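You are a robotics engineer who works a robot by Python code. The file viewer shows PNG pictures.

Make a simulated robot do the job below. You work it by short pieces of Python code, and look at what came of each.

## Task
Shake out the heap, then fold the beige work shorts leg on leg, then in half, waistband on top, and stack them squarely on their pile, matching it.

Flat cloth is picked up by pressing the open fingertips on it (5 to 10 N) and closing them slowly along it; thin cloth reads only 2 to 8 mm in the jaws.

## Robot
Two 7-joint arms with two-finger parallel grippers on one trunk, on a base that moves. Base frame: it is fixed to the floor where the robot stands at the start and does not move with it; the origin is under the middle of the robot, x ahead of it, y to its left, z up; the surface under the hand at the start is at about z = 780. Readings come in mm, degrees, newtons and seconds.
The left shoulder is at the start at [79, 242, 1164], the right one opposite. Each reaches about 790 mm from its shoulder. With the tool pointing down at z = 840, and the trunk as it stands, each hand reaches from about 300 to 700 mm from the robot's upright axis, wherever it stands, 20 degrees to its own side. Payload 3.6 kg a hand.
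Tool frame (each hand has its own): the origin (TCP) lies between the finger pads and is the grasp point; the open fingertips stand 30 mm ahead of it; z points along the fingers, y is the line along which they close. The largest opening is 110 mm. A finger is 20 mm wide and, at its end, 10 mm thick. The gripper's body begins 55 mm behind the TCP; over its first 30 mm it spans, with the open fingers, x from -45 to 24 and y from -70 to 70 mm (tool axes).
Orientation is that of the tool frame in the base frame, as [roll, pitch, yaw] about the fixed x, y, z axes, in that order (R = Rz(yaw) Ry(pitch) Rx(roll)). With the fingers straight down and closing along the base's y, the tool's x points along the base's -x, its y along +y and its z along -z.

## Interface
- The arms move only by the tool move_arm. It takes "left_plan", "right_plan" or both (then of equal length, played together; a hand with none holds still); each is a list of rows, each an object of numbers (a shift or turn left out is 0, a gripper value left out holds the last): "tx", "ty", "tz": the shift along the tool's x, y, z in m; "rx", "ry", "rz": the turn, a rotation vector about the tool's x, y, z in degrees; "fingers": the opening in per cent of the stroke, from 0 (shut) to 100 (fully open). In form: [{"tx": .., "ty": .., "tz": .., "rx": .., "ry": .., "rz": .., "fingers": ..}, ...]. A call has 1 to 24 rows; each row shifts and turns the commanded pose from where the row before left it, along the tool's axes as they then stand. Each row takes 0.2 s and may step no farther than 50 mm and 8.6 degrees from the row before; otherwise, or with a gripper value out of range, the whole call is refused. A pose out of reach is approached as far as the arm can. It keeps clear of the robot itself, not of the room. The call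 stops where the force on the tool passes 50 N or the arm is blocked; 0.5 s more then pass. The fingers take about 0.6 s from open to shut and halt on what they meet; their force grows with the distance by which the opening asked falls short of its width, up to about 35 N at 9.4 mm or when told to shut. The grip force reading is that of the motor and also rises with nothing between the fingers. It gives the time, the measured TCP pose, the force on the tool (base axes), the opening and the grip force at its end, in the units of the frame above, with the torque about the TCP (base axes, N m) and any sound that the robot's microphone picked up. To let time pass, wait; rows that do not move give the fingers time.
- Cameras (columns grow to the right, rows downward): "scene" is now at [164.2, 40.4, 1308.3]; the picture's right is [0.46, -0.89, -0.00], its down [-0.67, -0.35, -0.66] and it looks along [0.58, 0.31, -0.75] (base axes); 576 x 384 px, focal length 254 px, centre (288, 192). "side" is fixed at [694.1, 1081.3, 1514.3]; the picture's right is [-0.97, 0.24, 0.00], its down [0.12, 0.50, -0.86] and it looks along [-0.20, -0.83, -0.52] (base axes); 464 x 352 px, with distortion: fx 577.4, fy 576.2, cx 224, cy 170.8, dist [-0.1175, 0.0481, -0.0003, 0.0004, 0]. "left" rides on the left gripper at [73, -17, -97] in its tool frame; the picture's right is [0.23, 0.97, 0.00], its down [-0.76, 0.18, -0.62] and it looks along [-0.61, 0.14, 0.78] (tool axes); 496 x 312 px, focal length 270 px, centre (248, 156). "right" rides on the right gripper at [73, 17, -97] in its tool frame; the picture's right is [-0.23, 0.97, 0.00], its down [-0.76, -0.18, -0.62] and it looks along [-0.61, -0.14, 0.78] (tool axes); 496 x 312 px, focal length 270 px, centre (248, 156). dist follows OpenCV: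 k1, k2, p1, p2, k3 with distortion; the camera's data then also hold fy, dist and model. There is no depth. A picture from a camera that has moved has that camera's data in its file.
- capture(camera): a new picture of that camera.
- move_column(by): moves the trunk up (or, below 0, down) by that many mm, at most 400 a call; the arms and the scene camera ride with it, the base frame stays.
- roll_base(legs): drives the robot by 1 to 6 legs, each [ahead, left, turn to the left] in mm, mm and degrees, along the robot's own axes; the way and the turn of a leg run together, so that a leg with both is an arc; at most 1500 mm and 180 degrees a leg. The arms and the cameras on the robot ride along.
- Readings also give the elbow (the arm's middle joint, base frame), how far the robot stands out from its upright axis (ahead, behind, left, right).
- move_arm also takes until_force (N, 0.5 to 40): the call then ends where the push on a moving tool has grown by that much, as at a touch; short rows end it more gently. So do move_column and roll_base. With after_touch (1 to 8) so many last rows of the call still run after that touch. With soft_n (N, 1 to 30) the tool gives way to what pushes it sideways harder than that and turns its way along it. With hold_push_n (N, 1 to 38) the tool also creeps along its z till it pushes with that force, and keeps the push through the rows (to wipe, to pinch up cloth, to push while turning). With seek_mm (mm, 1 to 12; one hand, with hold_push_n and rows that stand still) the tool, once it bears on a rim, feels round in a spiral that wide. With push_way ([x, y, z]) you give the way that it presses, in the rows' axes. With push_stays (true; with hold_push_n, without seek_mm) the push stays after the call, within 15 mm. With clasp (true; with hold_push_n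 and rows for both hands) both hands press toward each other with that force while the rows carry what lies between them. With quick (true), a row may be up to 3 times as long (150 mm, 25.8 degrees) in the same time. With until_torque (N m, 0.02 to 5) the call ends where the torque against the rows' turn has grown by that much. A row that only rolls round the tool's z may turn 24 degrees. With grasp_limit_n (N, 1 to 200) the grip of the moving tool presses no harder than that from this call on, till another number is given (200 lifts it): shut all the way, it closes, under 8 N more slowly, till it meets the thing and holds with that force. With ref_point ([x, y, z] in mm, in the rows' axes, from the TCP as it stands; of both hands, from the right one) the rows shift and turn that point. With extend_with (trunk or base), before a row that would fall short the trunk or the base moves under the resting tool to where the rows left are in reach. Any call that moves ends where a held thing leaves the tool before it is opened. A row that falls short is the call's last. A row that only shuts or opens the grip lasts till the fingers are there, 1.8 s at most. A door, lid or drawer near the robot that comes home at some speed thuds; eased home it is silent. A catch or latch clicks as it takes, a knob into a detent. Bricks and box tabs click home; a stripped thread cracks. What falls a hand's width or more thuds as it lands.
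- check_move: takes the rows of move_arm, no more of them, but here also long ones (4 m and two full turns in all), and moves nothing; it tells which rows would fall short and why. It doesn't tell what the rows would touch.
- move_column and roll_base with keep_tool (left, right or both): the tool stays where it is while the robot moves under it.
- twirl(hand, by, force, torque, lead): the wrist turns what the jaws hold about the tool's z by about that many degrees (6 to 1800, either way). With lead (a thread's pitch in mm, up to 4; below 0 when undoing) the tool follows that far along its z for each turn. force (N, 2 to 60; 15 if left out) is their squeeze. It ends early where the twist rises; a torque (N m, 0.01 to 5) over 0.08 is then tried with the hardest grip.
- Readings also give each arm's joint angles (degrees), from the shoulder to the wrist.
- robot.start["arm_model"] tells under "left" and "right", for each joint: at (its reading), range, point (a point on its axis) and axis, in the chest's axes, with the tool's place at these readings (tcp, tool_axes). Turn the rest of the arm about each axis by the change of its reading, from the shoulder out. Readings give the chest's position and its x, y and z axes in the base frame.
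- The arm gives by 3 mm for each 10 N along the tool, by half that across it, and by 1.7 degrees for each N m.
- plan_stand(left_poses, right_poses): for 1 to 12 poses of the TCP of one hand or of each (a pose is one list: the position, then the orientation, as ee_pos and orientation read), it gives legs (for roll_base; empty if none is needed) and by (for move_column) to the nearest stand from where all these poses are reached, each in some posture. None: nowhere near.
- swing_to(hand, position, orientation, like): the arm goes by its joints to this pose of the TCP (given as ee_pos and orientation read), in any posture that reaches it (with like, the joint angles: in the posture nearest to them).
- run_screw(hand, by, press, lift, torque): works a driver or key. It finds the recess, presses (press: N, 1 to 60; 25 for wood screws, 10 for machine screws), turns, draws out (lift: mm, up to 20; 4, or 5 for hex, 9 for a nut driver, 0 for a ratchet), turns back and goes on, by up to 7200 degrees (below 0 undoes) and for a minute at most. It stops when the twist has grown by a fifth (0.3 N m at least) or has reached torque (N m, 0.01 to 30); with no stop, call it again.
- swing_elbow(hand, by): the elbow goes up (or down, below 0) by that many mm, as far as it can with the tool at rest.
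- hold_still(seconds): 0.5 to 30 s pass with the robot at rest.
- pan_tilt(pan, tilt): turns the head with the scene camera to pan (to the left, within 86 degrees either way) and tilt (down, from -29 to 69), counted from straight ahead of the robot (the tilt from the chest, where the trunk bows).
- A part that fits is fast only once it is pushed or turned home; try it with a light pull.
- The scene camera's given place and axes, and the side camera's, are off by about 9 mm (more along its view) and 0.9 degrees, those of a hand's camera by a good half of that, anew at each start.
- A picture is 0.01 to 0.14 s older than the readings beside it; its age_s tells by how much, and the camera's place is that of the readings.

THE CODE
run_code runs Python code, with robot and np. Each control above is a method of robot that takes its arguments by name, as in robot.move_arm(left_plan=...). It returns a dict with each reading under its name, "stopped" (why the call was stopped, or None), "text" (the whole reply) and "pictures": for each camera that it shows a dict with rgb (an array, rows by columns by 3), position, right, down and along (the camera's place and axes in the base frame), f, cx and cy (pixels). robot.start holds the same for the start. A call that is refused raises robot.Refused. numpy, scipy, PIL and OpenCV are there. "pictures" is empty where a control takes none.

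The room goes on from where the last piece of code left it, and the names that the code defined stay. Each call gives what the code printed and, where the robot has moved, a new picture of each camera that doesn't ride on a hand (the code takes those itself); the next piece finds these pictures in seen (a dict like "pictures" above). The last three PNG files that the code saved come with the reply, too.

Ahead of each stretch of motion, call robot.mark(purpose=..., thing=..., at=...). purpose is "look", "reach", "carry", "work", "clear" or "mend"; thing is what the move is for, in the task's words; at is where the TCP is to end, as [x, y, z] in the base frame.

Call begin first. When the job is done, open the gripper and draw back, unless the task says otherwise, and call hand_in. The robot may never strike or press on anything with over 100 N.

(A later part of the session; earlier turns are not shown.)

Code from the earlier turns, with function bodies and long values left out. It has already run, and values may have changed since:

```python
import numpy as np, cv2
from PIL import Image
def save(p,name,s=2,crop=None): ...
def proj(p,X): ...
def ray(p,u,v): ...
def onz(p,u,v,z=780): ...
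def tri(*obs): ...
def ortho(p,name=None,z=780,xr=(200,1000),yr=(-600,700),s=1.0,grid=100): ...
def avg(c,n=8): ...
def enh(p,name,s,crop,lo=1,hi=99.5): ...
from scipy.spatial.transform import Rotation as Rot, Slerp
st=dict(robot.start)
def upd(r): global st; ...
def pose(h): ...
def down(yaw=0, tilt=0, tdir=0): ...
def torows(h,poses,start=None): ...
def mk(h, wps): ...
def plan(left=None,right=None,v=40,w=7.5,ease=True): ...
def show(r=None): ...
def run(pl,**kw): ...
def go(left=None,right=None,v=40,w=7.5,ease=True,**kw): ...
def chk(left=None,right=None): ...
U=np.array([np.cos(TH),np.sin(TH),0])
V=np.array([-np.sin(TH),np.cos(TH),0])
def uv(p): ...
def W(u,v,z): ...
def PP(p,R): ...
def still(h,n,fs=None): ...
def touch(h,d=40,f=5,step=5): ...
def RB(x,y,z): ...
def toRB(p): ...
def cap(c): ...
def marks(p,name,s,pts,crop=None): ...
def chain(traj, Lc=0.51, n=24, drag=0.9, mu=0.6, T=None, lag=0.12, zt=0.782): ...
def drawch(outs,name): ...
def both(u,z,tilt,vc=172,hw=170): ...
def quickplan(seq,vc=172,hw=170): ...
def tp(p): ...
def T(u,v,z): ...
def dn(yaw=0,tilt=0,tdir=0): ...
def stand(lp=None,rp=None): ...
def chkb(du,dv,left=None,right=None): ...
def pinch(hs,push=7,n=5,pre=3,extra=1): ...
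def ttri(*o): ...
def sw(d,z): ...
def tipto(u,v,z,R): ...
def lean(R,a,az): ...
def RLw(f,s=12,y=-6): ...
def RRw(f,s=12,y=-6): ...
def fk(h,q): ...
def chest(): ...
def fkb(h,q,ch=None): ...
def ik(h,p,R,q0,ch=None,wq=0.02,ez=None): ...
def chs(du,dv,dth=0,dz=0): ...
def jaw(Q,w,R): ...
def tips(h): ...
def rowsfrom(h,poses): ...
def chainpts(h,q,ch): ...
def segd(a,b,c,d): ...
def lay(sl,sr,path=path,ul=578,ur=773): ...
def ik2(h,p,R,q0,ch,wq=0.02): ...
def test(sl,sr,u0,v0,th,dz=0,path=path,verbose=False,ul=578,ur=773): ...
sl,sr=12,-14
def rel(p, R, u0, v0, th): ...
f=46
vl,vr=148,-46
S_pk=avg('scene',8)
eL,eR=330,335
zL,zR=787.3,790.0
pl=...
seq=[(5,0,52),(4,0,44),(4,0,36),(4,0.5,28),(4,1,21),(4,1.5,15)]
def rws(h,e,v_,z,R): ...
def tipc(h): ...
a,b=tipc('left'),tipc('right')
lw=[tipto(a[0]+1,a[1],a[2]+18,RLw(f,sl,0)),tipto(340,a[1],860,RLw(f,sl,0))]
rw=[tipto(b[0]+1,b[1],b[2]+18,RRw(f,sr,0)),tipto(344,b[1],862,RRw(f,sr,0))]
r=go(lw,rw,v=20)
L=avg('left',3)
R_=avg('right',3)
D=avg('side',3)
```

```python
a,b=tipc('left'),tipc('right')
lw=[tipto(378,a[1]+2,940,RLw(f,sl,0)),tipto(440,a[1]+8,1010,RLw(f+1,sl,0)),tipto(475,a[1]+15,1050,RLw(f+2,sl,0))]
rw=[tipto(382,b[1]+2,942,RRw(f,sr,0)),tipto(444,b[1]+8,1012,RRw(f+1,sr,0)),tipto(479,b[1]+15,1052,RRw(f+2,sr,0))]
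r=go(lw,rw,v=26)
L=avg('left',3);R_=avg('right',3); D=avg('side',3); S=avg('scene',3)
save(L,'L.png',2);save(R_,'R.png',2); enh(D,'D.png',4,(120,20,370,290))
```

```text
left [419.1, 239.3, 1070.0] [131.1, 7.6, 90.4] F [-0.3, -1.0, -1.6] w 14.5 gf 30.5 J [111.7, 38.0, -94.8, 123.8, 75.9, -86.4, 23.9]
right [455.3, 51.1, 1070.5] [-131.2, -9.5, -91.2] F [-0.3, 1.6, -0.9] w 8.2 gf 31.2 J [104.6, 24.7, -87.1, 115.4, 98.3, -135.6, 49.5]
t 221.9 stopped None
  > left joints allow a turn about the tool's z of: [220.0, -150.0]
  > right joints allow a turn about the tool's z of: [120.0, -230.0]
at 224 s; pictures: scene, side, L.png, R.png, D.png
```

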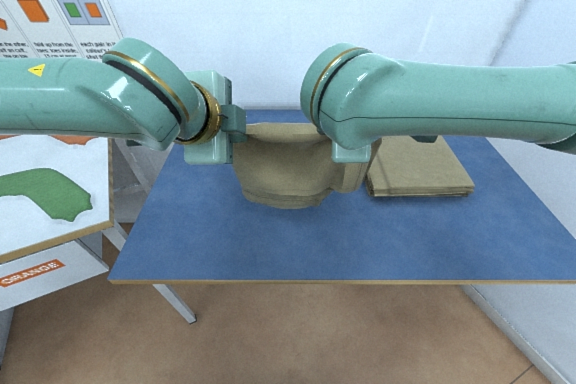

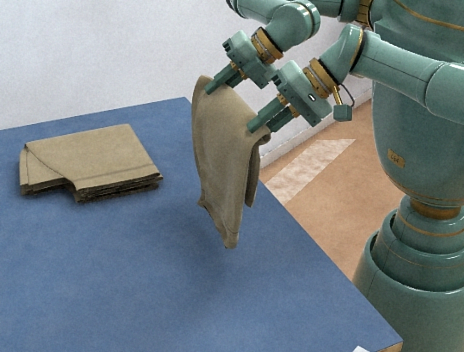

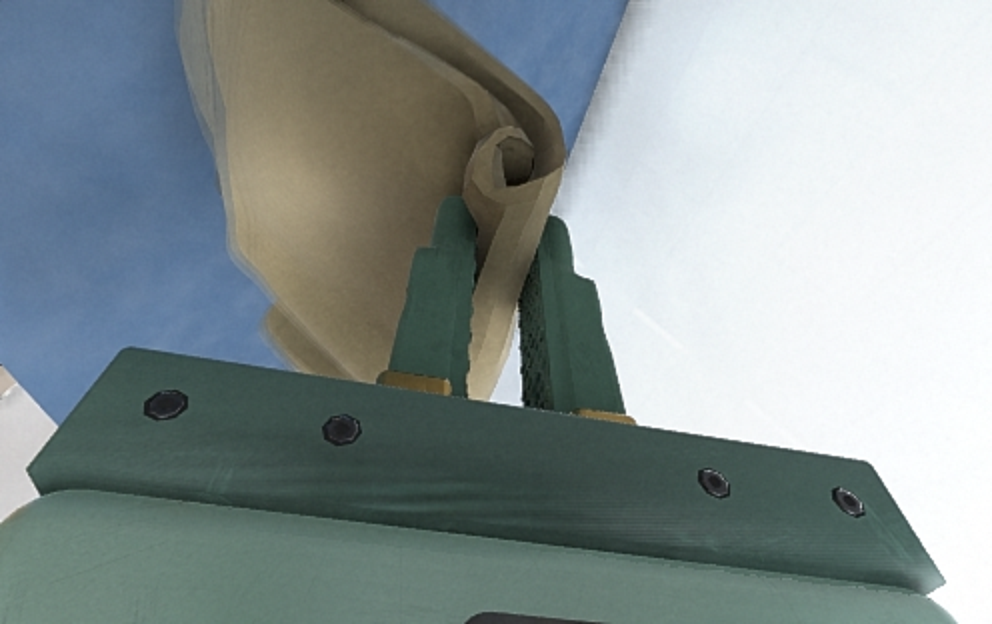

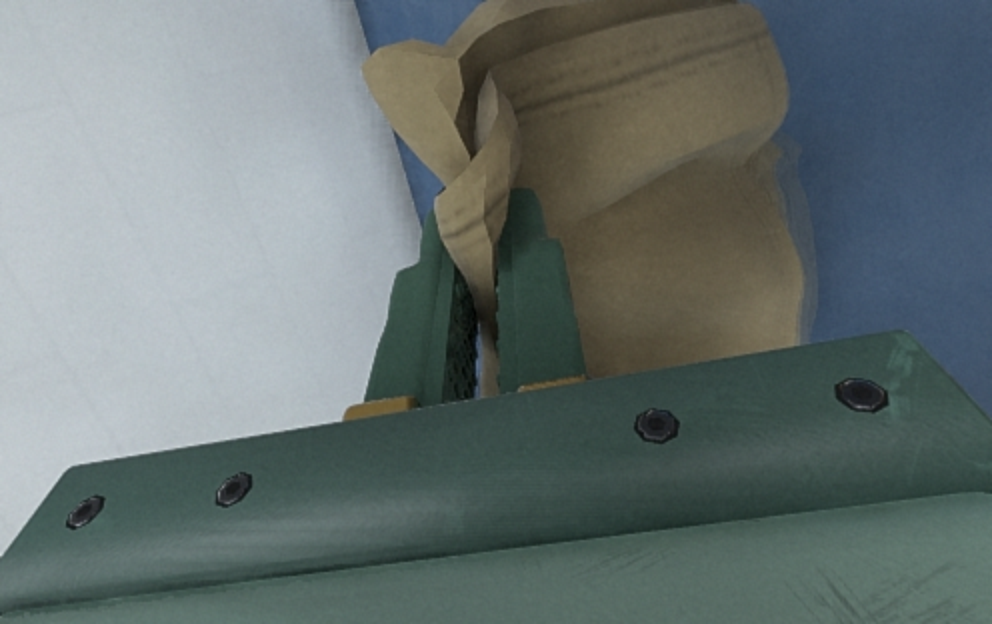

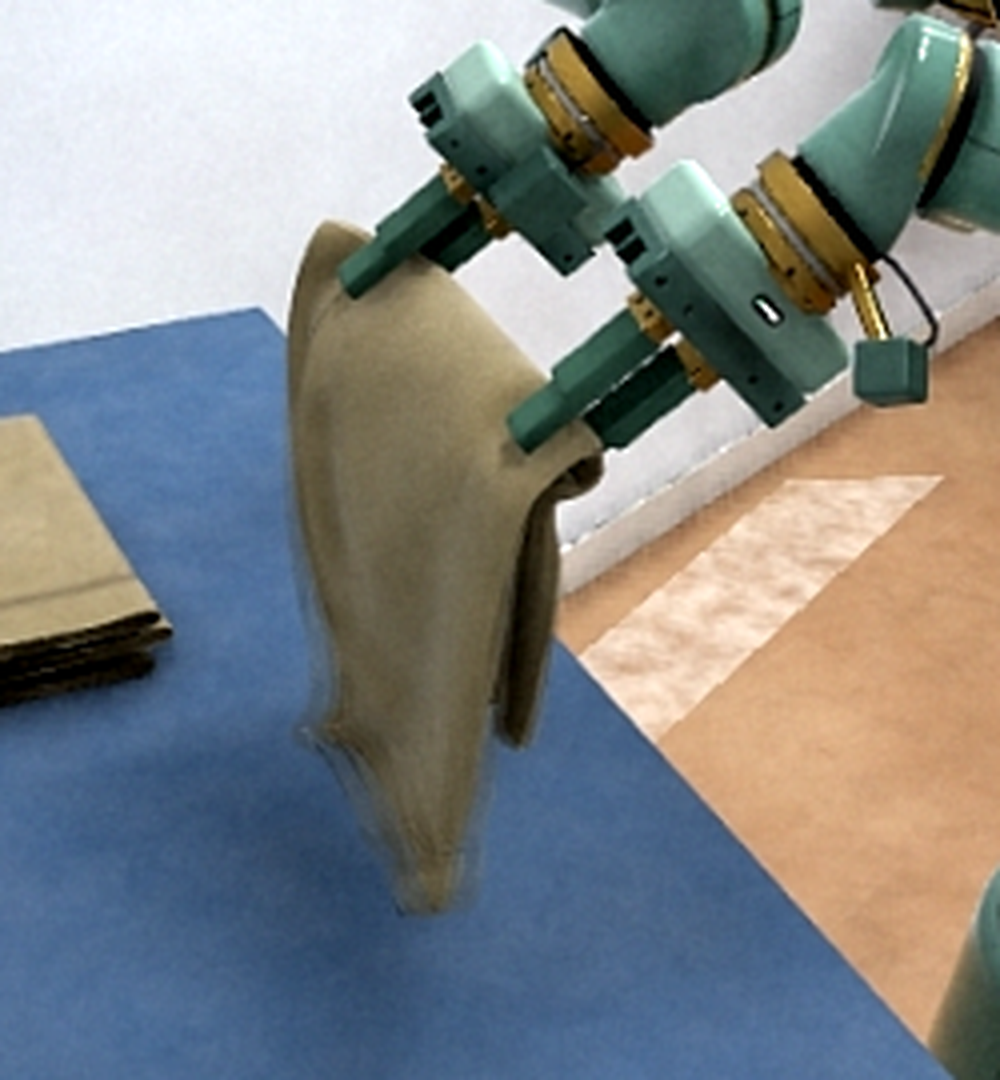

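```python
def onv(p,px,py,v_):
    d=ray(p,px,py); t=(v_-p['position']@V)/(d@V); return uv(p['position']+t*d).round()
def onu(p,px,py,u_):
    d=ray(p,px,py); t=(u_-p['position']@U)/(d@U); return uv(p['position']+t*d).round()
a,b=tipc('left'),tipc('right'); print(a,b)
D=cap('side'); S=cap('scene')
print('tip',onv(D,120+525/4,20+450/4,a[1]+8),'rtip',onv(D,120+350/4,20+295/4,b[1]+8))
print('waist L',onv(D,120+425/4,20+912/4,188),'hem L',onv(D,120+515/4,20+748/4,188),'waist R',onv(D,120+310/4,20+735/4,-5),'fold L',onv(D,120+600/4,20+460/4,192))
enh(S,'S.png',5,(200,90,400,230)); enh(D,'D.png',4,(120,20,370,290))
```

```text
[ 474.2  162.4 1050.5] [ 479.2  -30.5 1051. ]
tip [ 476.  170. 1062.] rtip [ 480.  -22. 1057.]
waist L [529. 188. 842.] hem L [486. 188. 922.] waist R [514.  -5. 814.] fold L [ 452.  192. 1063.]
at 225 s; pictures: S.png, D.png
```

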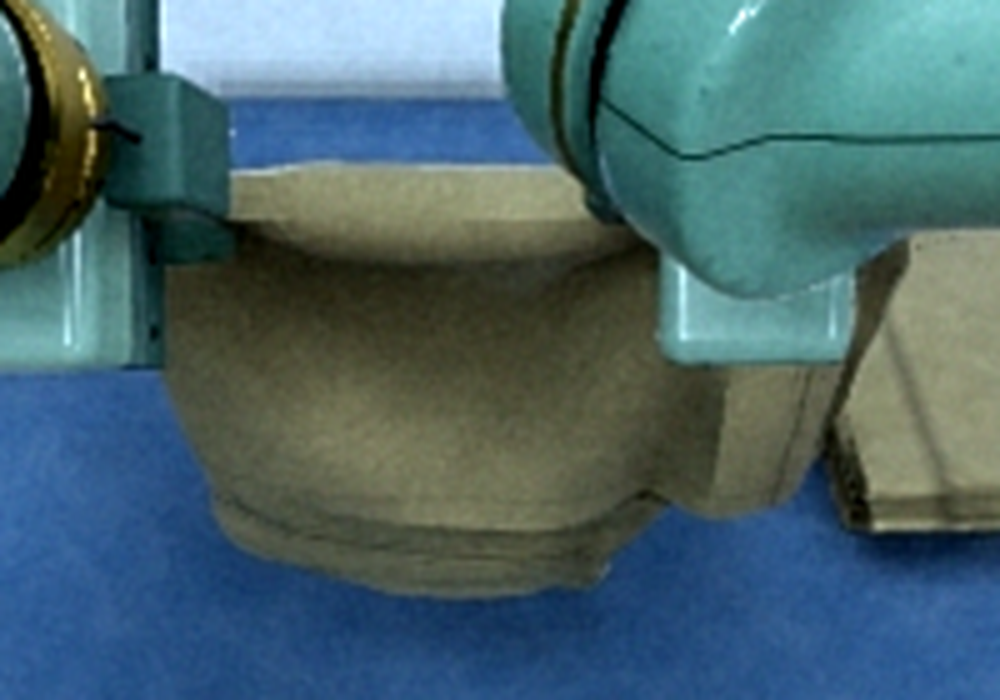

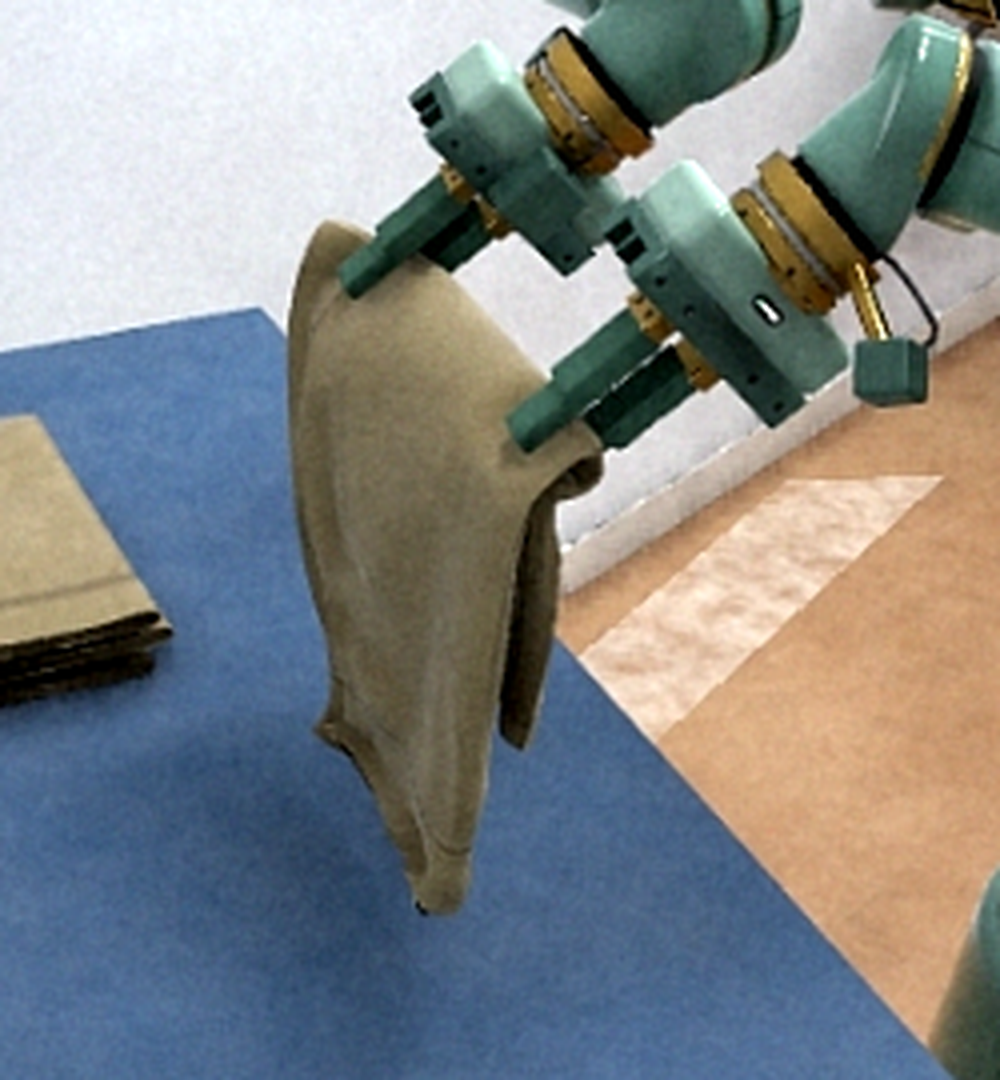

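```python
u0,v0,th=128,-440,8
ul=586; sep=float(np.linalg.norm(a-b)); ur=ul+sep; print(sep)
ZP=828
path2=[(-160,238,55),(-195,195,53),(-228,140,50),(-280,88,47),(-335,42,43),(-378,15,40),(-425,18,38),(-440,70,28)]
def lay2(path,ul,ur): return [(tipto(ul,v_,ZP+h_,RLw(f_,sl,90)),tipto(ur,v_,ZP+h_,RRw(f_,sr,90))) for v_,h_,f_ in path]
Lr=[(rel(*x,u0,v0,th),rel(*y_,u0,v0,th)) for x,y_ in lay2(path2,ul,ur)]
tl=uv(Lr[0][0][0]+30*Lr[0][0][1].apply([0,0,1])); tr=uv(Lr[0][1][0]+30*Lr[0][1][1].apply([0,0,1])); c1=(tl+tr)/2; c0=(a+b)/2
A1=np.degrees(np.arctan2(-(tl-tr)[0],(tl-tr)[1])); print(c0,c1,A1)
lw=[];rw=[]
for t in(0.2,0.4,0.6,0.8):
    an=A1*t; c=c0+(c1-c0)*t; e=np.array([-np.sin(np.radians(an)),np.cos(np.radians(an)),0])*sep/2
    lw.append(tipto(*(c+e),RLw(48+7*t,sl,an))); rw.append(tipto(*(c-e),RRw(48+7*t,sr,an)))
lw.append(Lr[0][0]); rw.append(Lr[0][1])
chk(lw+[x for x,y_ in Lr[1:]],rw+[y_ for x,y_ in Lr[1:]])
```

```text
192.96543731974387
[ 476.7    65.95 1050.75] [ 508.1  282.5 1066. ] 82.19739450437442
every row is in reach
at 225 s; pictures: scene, side
```

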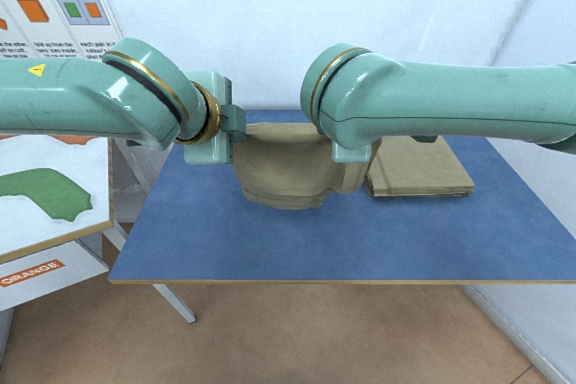

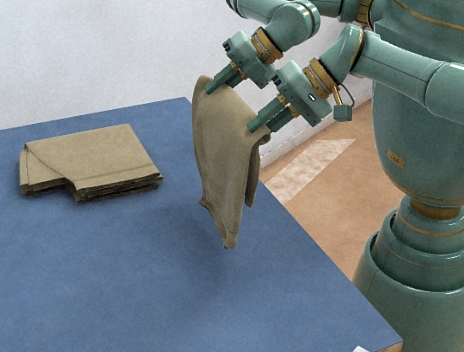

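```python
robot.mark(purpose='carry',thing='folded beige work shorts, to their pile',at=[float(x) for x in lay2(path2,ul,ur)[5][0][0]])
r=go(lw,rw,v=26,w=5.5)
print(tipc('left'),tipc('right'),st['chest position'],st['stands out'],uv(np.array(st['left_elbow'])),uv(np.array(st['right_elbow'])))
R_=cap('right'); save(R_,'R.png',2)
```

```text
left [354.6, 334.7, 1083.6] [124.5, 7.0, 171.3] F [4.4, 0.2, -1.4] w 10.5 gf 34.9 J [140.9, 9.9, -129.4, 109.5, 137.4, -125.4, 110.6]
right [543.6, 340.1, 1082.6] [-124.2, -7.8, -9.8] F [-5.1, 0.9, -1.6] w 8.0 gf 29.4 J [93.6, -12.2, -58.7, 36.1, 99.7, -60.5, -111.7]
t 229.3 stopped None
  > left joints allow a turn about the tool's z of: [310.0, -80.0]
  > right joints allow a turn about the tool's z of: [290.0, -60.0]
[ 413.6  295.9 1066.7] [ 601.7  270.5 1065.9] [-31.1, 76.4, 1159.2] [730.0, 330.0, 340.0, 300.0] [ 247.5  353.6 1346.2] [ 300.5  -70.4 1138.1]
at 230 s; pictures: scene, side, R.png
```

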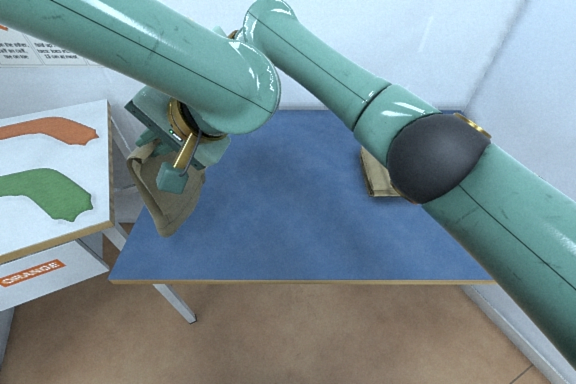

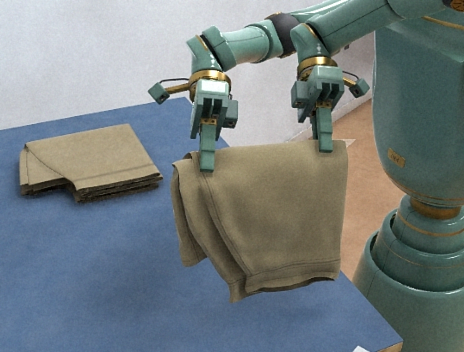

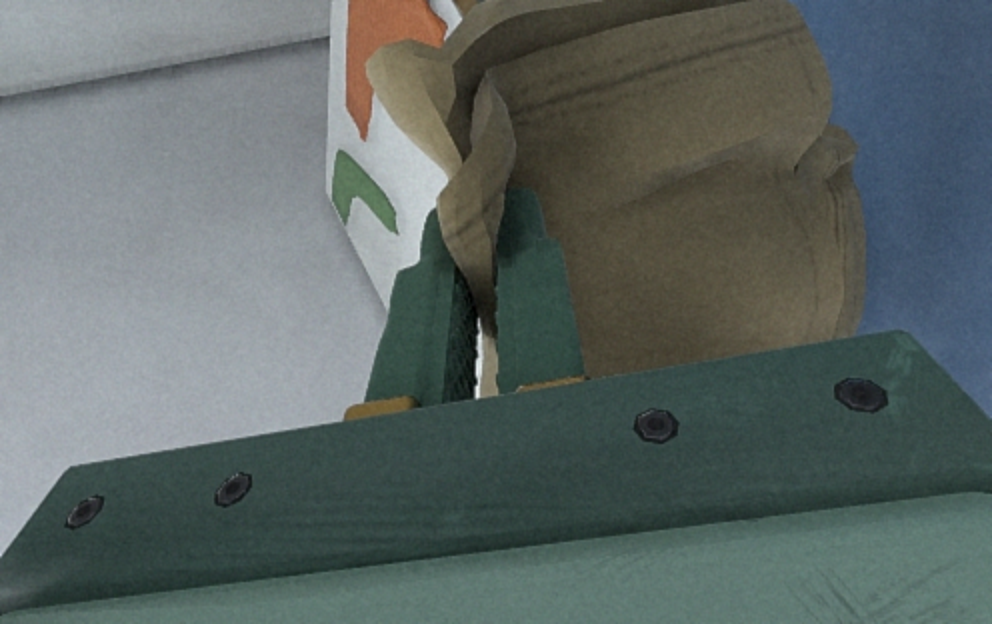

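```python
D=avg('side',4); a,b=tipc('left'),tipc('right')
n=(a-b); n=np.array([n[1],-n[0],0]); n/=np.linalg.norm(n); n*=np.sign(n[1]); e=(b-a)/np.linalg.norm(b-a); print(n,e)
def planeimg(p,name,o,e1,e2,r1,r2,s=2.5):
    g1=np.arange(r1[0],r1[1],1/s*np.sign(r1[1]-r1[0])); g2=np.arange(r2[0],r2[1],1/s*np.sign(r2[1]-r2[0]))
    G1,G2=np.meshgrid(g1,g2); P=o+G1.ravel()[:,None]*e1+G2.ravel()[:,None]*e2
    q=proj(tp(p),P).reshape(*G1.shape,2).astype(np.float32)
    im=cv2.remap(np.ascontiguousarray(p['rgb']),q[...,0],q[...,1],cv2.INTER_CUBIC); ov=im.copy()
    for x in range(-500,501,50):
        c=int(abs(x-r1[0])*s)
        if min(r1)<=x<=max(r1): cv2.line(ov,(c,0),(c,im.shape[0]),(255,255,0),1); cv2.putText(ov,str(x),(c+2,12),0,0.45,(255,0,0),1); cv2.putText(im,str(x),(c+2,12),0,0.45,(255,0,0),1)
        c=int(abs(x-r2[0])*s)
        if min(r2)<=x<=max(r2): cv2.line(ov,(0,c),(im.shape[1],c),(255,255,0),1); cv2.putText(ov,str(x),(2,c-2),0,0.45,(255,0,0),1); cv2.putText(im,str(x),(2,c-2),0,0.45,(255,0,0),1)
    Image.fromarray(cv2.addWeighted(im,0.65,ov,0.35,0)).save(name)
planeimg(D,'o1.png',a+n*25,e,np.array([0,0,1.]),(300,-80),(70,-290))
marks(D,'D.png',4,[T(*a),T(*b)],crop=(150,100,370,320))
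```

```text
[0.13382001 0.99100565 0.        ] [ 0.99099685 -0.13381882 -0.00421477]
at 231 s; pictures: o1.png, D.png
```

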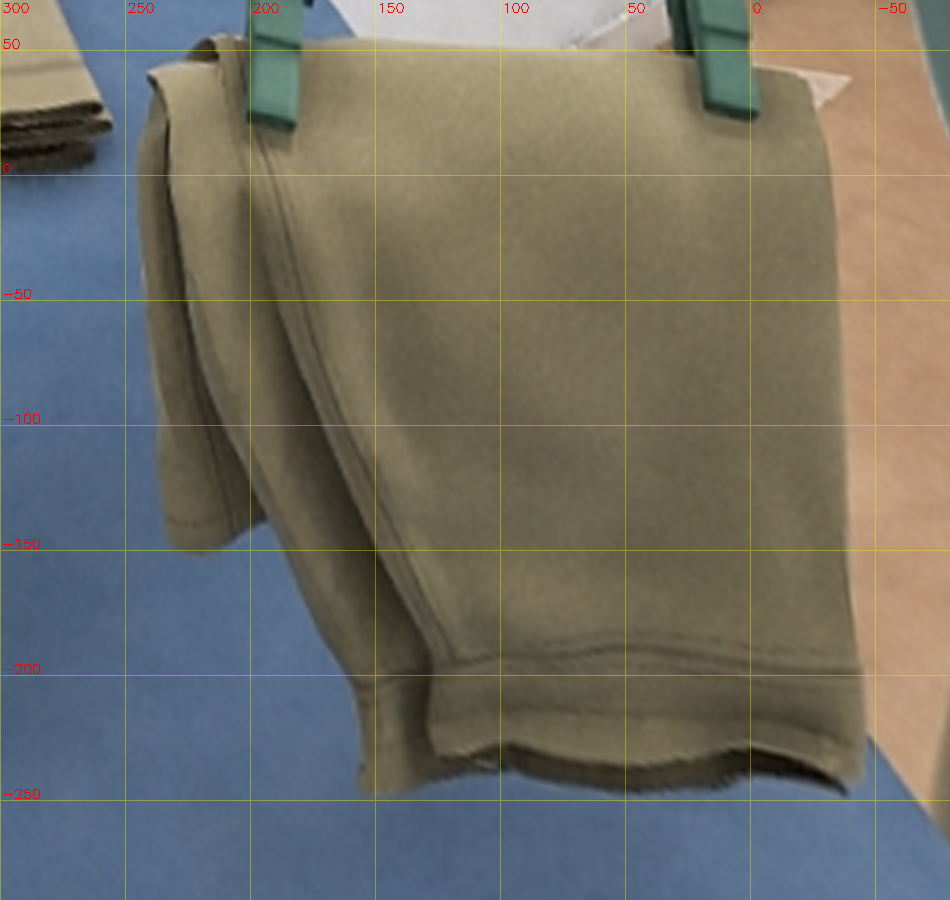

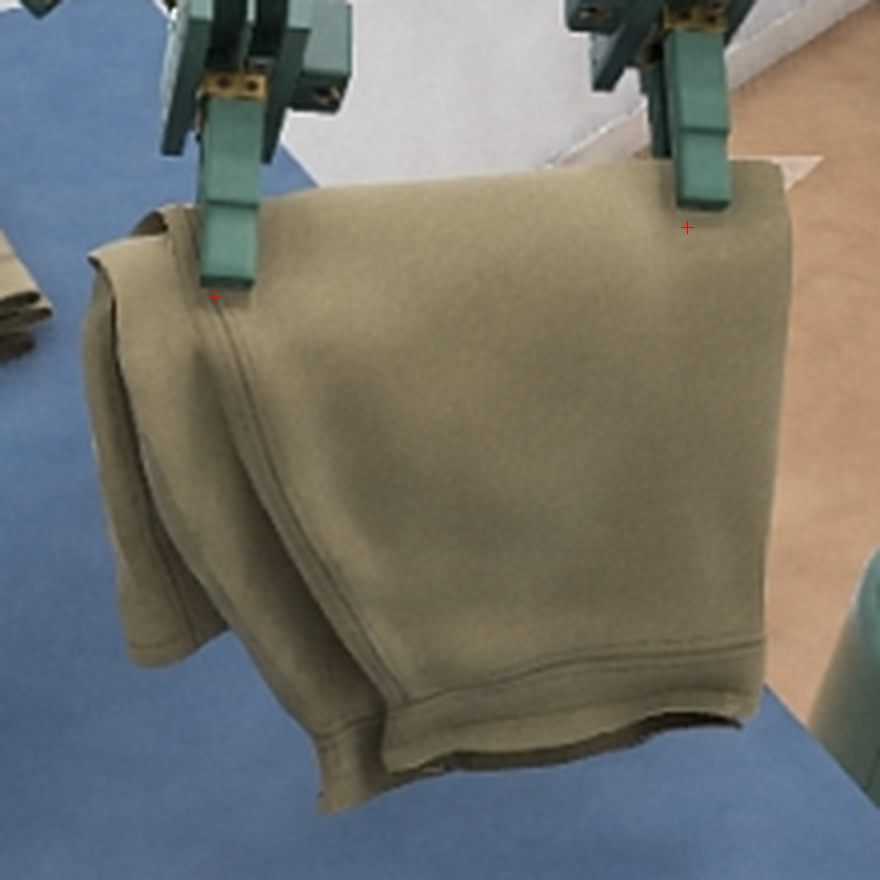

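```python
pl_,Rl=pose('left'); pr_,Rr=pose('right'); ew=T(e[0],e[1],0)
r=upd(robot.move_arm(left_plan=rowsfrom('left',[(pl_+ew*2.5,Rl,None)]),right_plan=rowsfrom('right',[(pr_-ew*2.5,Rr,None)])))
print(st['left_force'],st['right_force'],st['left_width'],st['right_width'])
o=np.array(st['robot x, y, heading'][:2]+[0]); hd=st['robot x, y, heading'][2]; dth=9.3+th-hd
d=Rot.from_euler('z',-(hd+dth/2),degrees=True).apply(T(u0,v0,0)-o); print(d,dth)
r=upd(robot.roll_base(legs=[[float(d[0]),float(d[1]),float(dth)]])); show(r)
print(uv(np.array(st['robot x, y, heading'][:2]+[0])),st['robot x, y, heading'][2]-9.3,tipc('left'),tipc('right'))
```

```text
[0.6, 0.2, -2.0] [-1.7, 1.0, -1.7] 10.5 8.0
[ 169.51946922 -533.85062206    0.        ] 7.800000000000001
left [604.3, -92.9, 1082.8] [124.7, 6.9, 179.0] F [1.0, 0.6, -1.4] w 10.5 gf 35.1 J [140.6, 9.9, -129.4, 108.9, 137.2, -125.4, 110.2]
right [787.5, -63.7, 1082.9] [-124.1, -7.8, -2.4] F [-2.0, 0.7, -1.3] w 8.0 gf 29.7 J [93.4, -11.6, -59.1, 37.5, 99.1, -60.3, -110.5]
t 235.5 stopped None
[ 124.7 -446.5    0. ] 7.5 [ 587.8 -165.4 1065.8] [ 774.1 -166.3 1066.2]
at 236 s; pictures: scene, side
```

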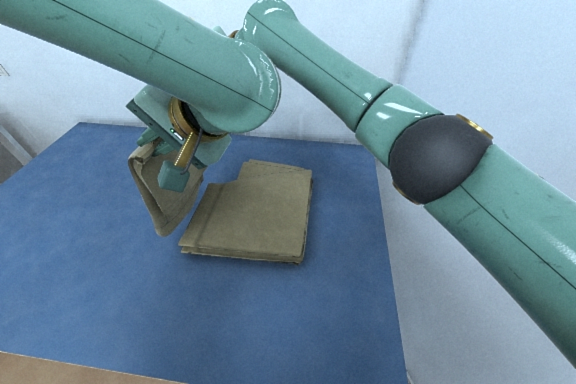

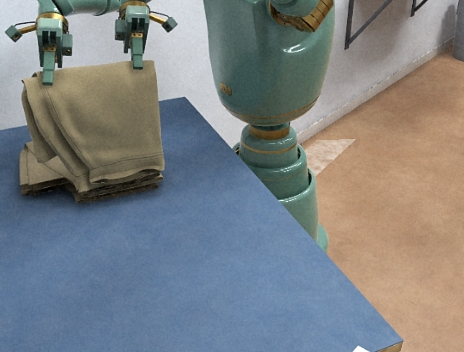

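```python
S_p2=avg('scene',8); D=avg('side',6); L=avg('left',4); R_=avg('right',4); a,b=tipc('left'),tipc('right')
ortho(tp(S_p2),'o1.png',z=826,xr=(500,900),yr=(-470,-60),s=2.4,grid=50)
marks(D,'D.png',5,[T(*a),T(*b)],crop=(0,20,200,220))
Image.fromarray(np.vstack([L['rgb'],R_['rgb']])).resize((992,1248),Image.LANCZOS).save('LR.png')
```

```text
at 237 s; pictures: o1.png, D.png, LR.png
```

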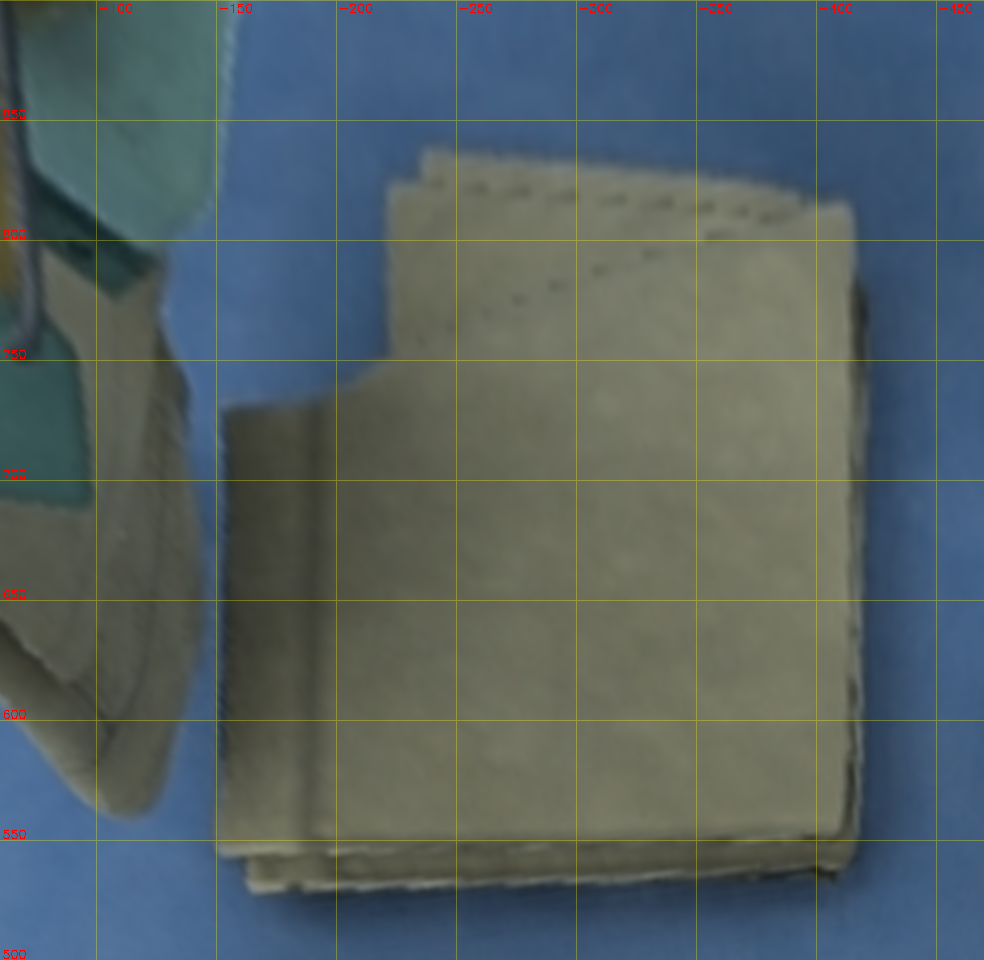

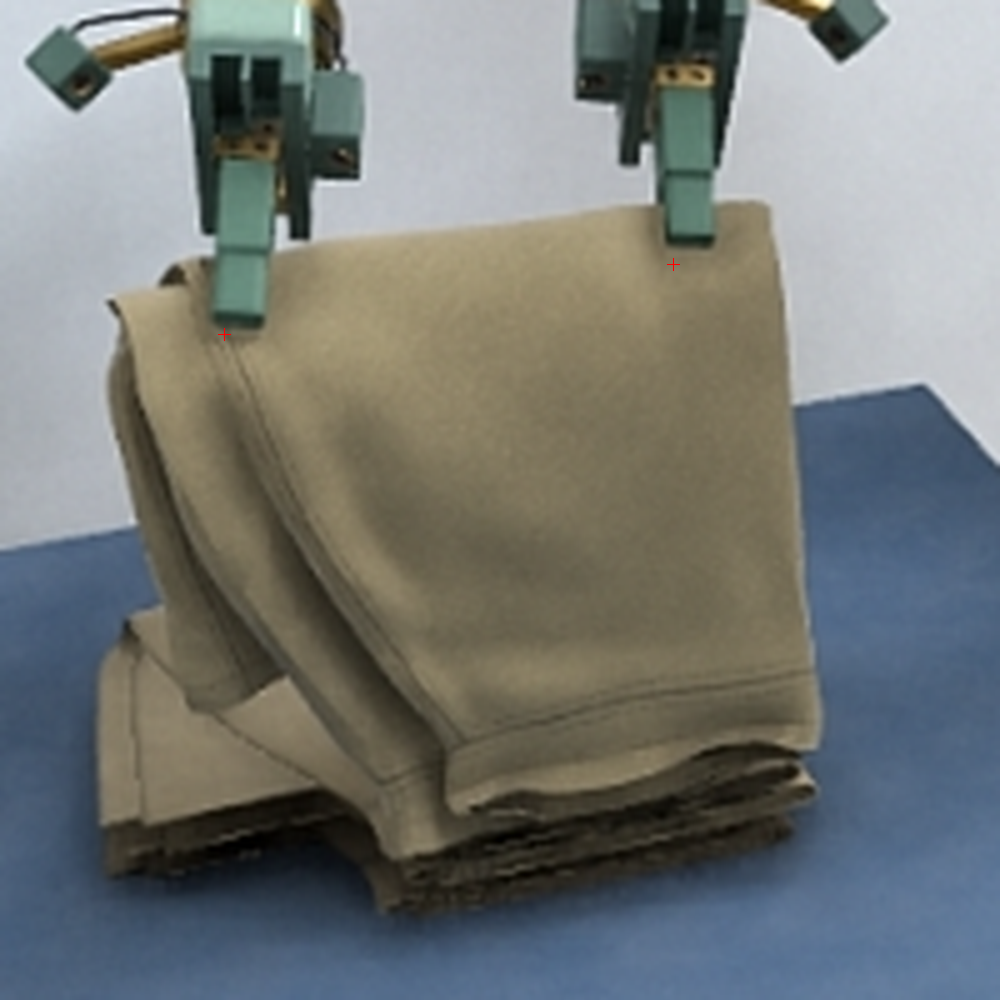

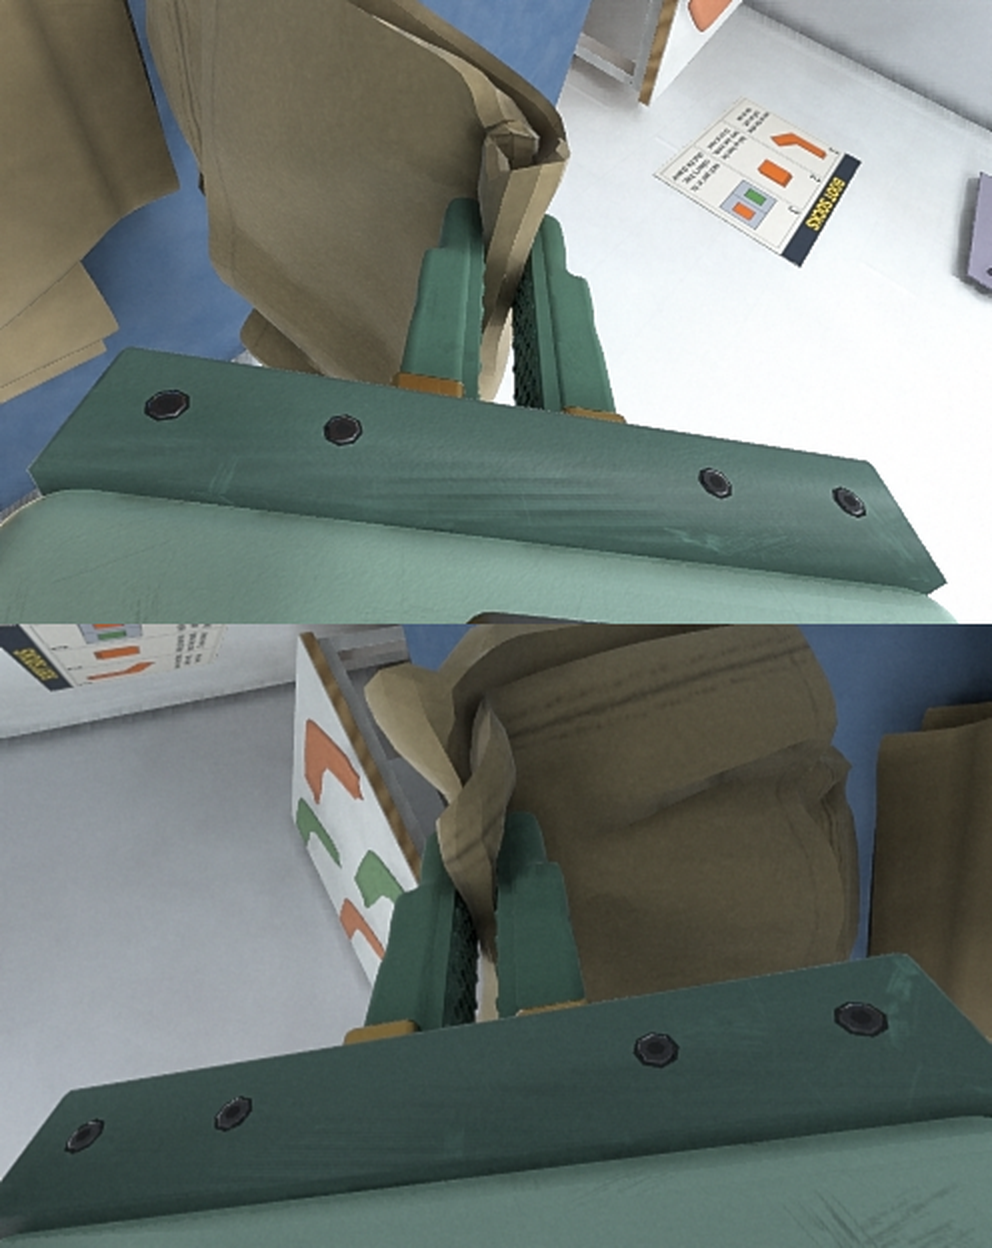

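```python
def spx(p,u_,v_,z): return proj(tp(p),[u_,v_,z])[0]
wf2=spx(S_p2,731,-152,826); wf1=spx(S_pk,732,-141,820); ff2=spx(S_p2,816,-414,826); ff1=spx(S_pk,818,-405,820)
fn2=spx(S_p2,552,-411,826); wn2=spx(S_p2,544,-150,826); wn1=spx(S_pk,541,-138,820); fn1=spx(S_pk,553,-404,820)
print('waist far hands',ttri((L,178/2,188/2),(R_,880/2,113/2)))
print('waist far L+scene',ttri((L,178/2,188/2),(S_p2,*wf2)))
print('waist far scenes',ttri((S_pk,*wf1),(S_p2,*wf2)),'fold far',ttri((S_pk,*ff1),(S_p2,*ff2)),'wn',ttri((S_pk,*wn1),(S_p2,*wn2)),'fn',ttri((S_pk,*fn1),(S_p2,*fn2)))
for z in (810,816,822):
    print(z,'L',uv(onz(L,89,94,z)).round(),uv(onz(L,65,0,z)).round(),uv(onz(L,58.5,164,z)).round(),'R',uv(onz(R_,440,56.5,z)).round(),uv(onz(R_,434,165,z)).round(),'S',uv(onz(S_p2,*wf2,z)).round(),uv(onz(S_p2,*wn2,z)).round(),uv(onz(S_p2,*fn2,z)).round(),uv(onz(S_p2,*ff2,z)).round())
enh(S_p2,'S.png',6,(110,110,330,280))
```

```text
waist far hands (array([ 749.4, -138.7,  821.2]), array([2., 2.]))
waist far L+scene (array([ 812.4, -104.2,  743.6]), array([5.1, 5.1]))
waist far scenes (array([ 742.9, -144.6,  812.3]), array([0.4, 0.4])) fold far (array([ 831.5, -413.9,  811.3]), array([0.3, 0.3])) wn (array([ 550.7, -142.1,  810.9]), array([1., 1.])) fn (array([ 559. , -410.7,  813.3]), array([0.3, 0.3]))
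810 L [ 760. -132.  810.] [ 641. -128.  810.] [ 855. -202.  810.] R [ 747. -136.  810.] [ 616. -135.  810.] S [ 746. -143.  810.] [ 552. -141.  810.] [ 560. -411.  810.] [ 833. -414.  810.]
816 L [ 755. -134.  816.] [ 638. -131.  816.] [ 848. -203.  816.] R [ 748. -138.  816.] [ 620. -138.  816.] S [ 740. -146.  816.] [ 549. -144.  816.] [ 557. -411.  816.] [ 827. -414.  816.]
822 L [ 750. -137.  822.] [ 635. -133.  822.] [ 841. -204.  822.] R [ 750. -141.  822.] [ 624. -141.  822.] S [ 735. -150.  822.] [ 546. -148.  822.] [ 554. -411.  822.] [ 820. -414.  822.]
at 237 s; pictures: S.png
```

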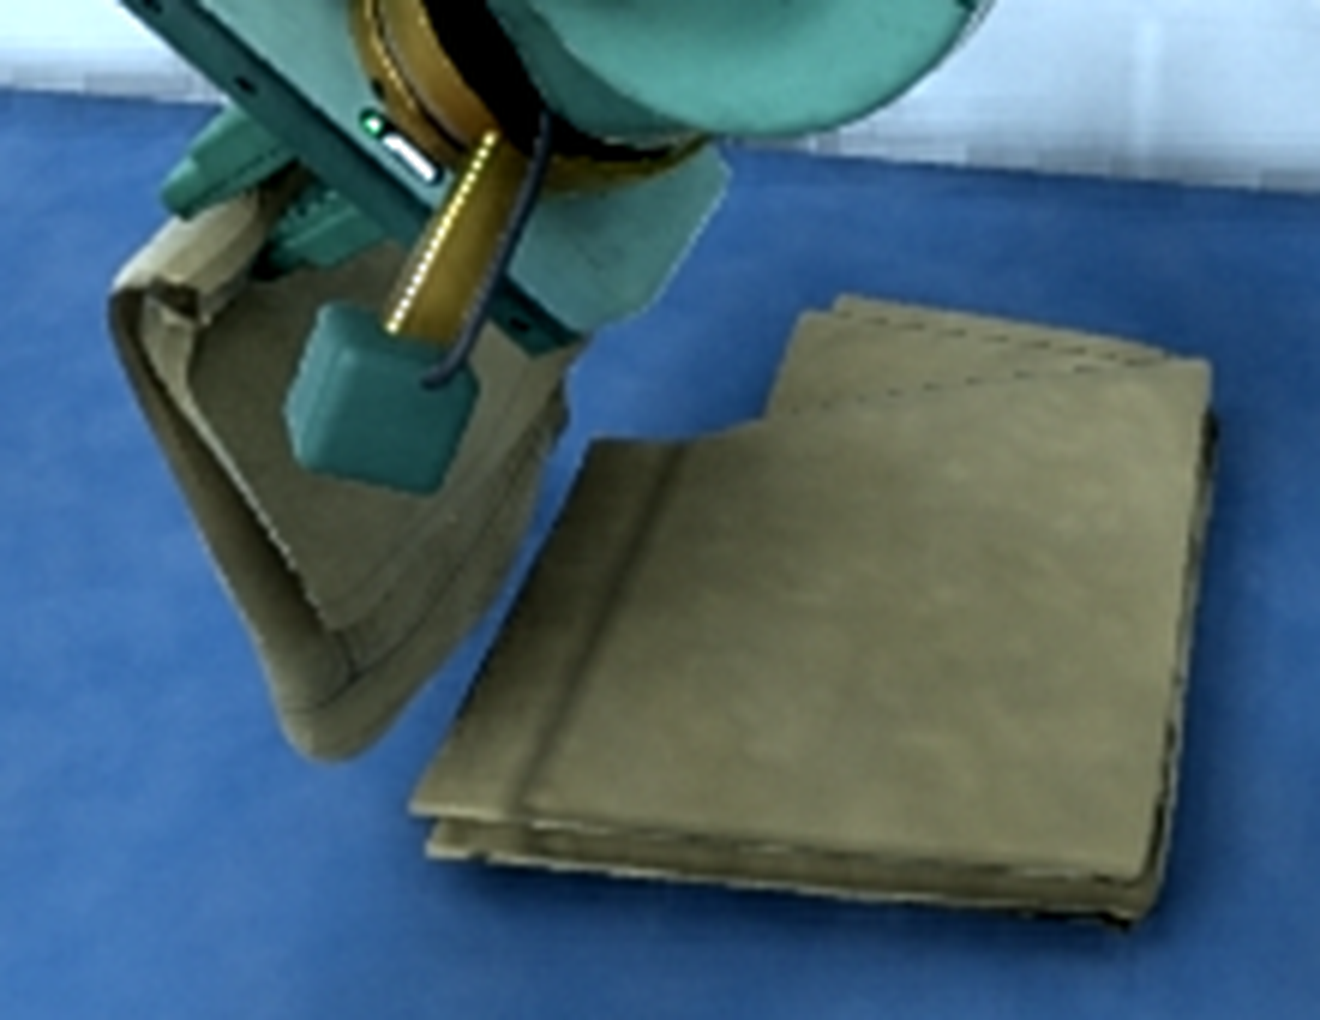

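```python
ZP=820; ul,ur=589,775.5
path3=[(-192,196,53),(-224,142,50),(-275,90,47),(-325,52,44),(-358,30,41)]
Lp=lay2(path3,ul,ur)
chk([x for x,y_ in Lp]+[x for x,y_ in lay2(path2[5:],ul,ur)],[y_ for x,y_ in Lp]+[y_ for x,y_ in lay2(path2[5:],ul,ur)])
robot.mark(purpose='carry',thing='folded beige work shorts, onto their pile',at=[float(x) for x in lay2([(-374,14,40)],ul,ur)[0][0][0]])
r=go([x for x,y_ in Lp],[y_ for x,y_ in Lp],v=20,w=4)
print(tipc('left'),tipc('right'))
L=cap('left');R_=cap('right');D=avg('side',4);S=avg('scene',4)
Image.fromarray(np.vstack([L['rgb'],R_['rgb']])).resize((992,1248),Image.LANCZOS).save('LR.png')
enh(D,'D.png',5,(0,60,200,220)); enh(S,'S.png',5,(130,110,350,280))
```

```text
every row is in reach
left [635.8, -278.5, 872.7] [137.9, 9.3, -178.6] F [0.3, 1.9, -0.5] w 9.9 gf 34.8 J [101.5, -13.8, -119.5, 78.9, 124.5, -125.3, 125.3]
right [818.3, -248.1, 872.6] [-138.0, -10.4, -0.2] F [-1.5, 1.7, 0.1] w 7.8 gf 29.3 J [71.7, 17.7, -66.6, 66.5, 92.1, -59.3, -113.7]
t 240.4 stopped None
  > left joints allow a turn about the tool's z of: [320.0, -60.0]
  > right joints allow a turn about the tool's z of: [290.0, -50.0]
[ 588.8 -358.2  850.7] [ 774.7 -357.9  850.7]
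at 240 s; pictures: scene, side, LR.png, D.png, S.png
```

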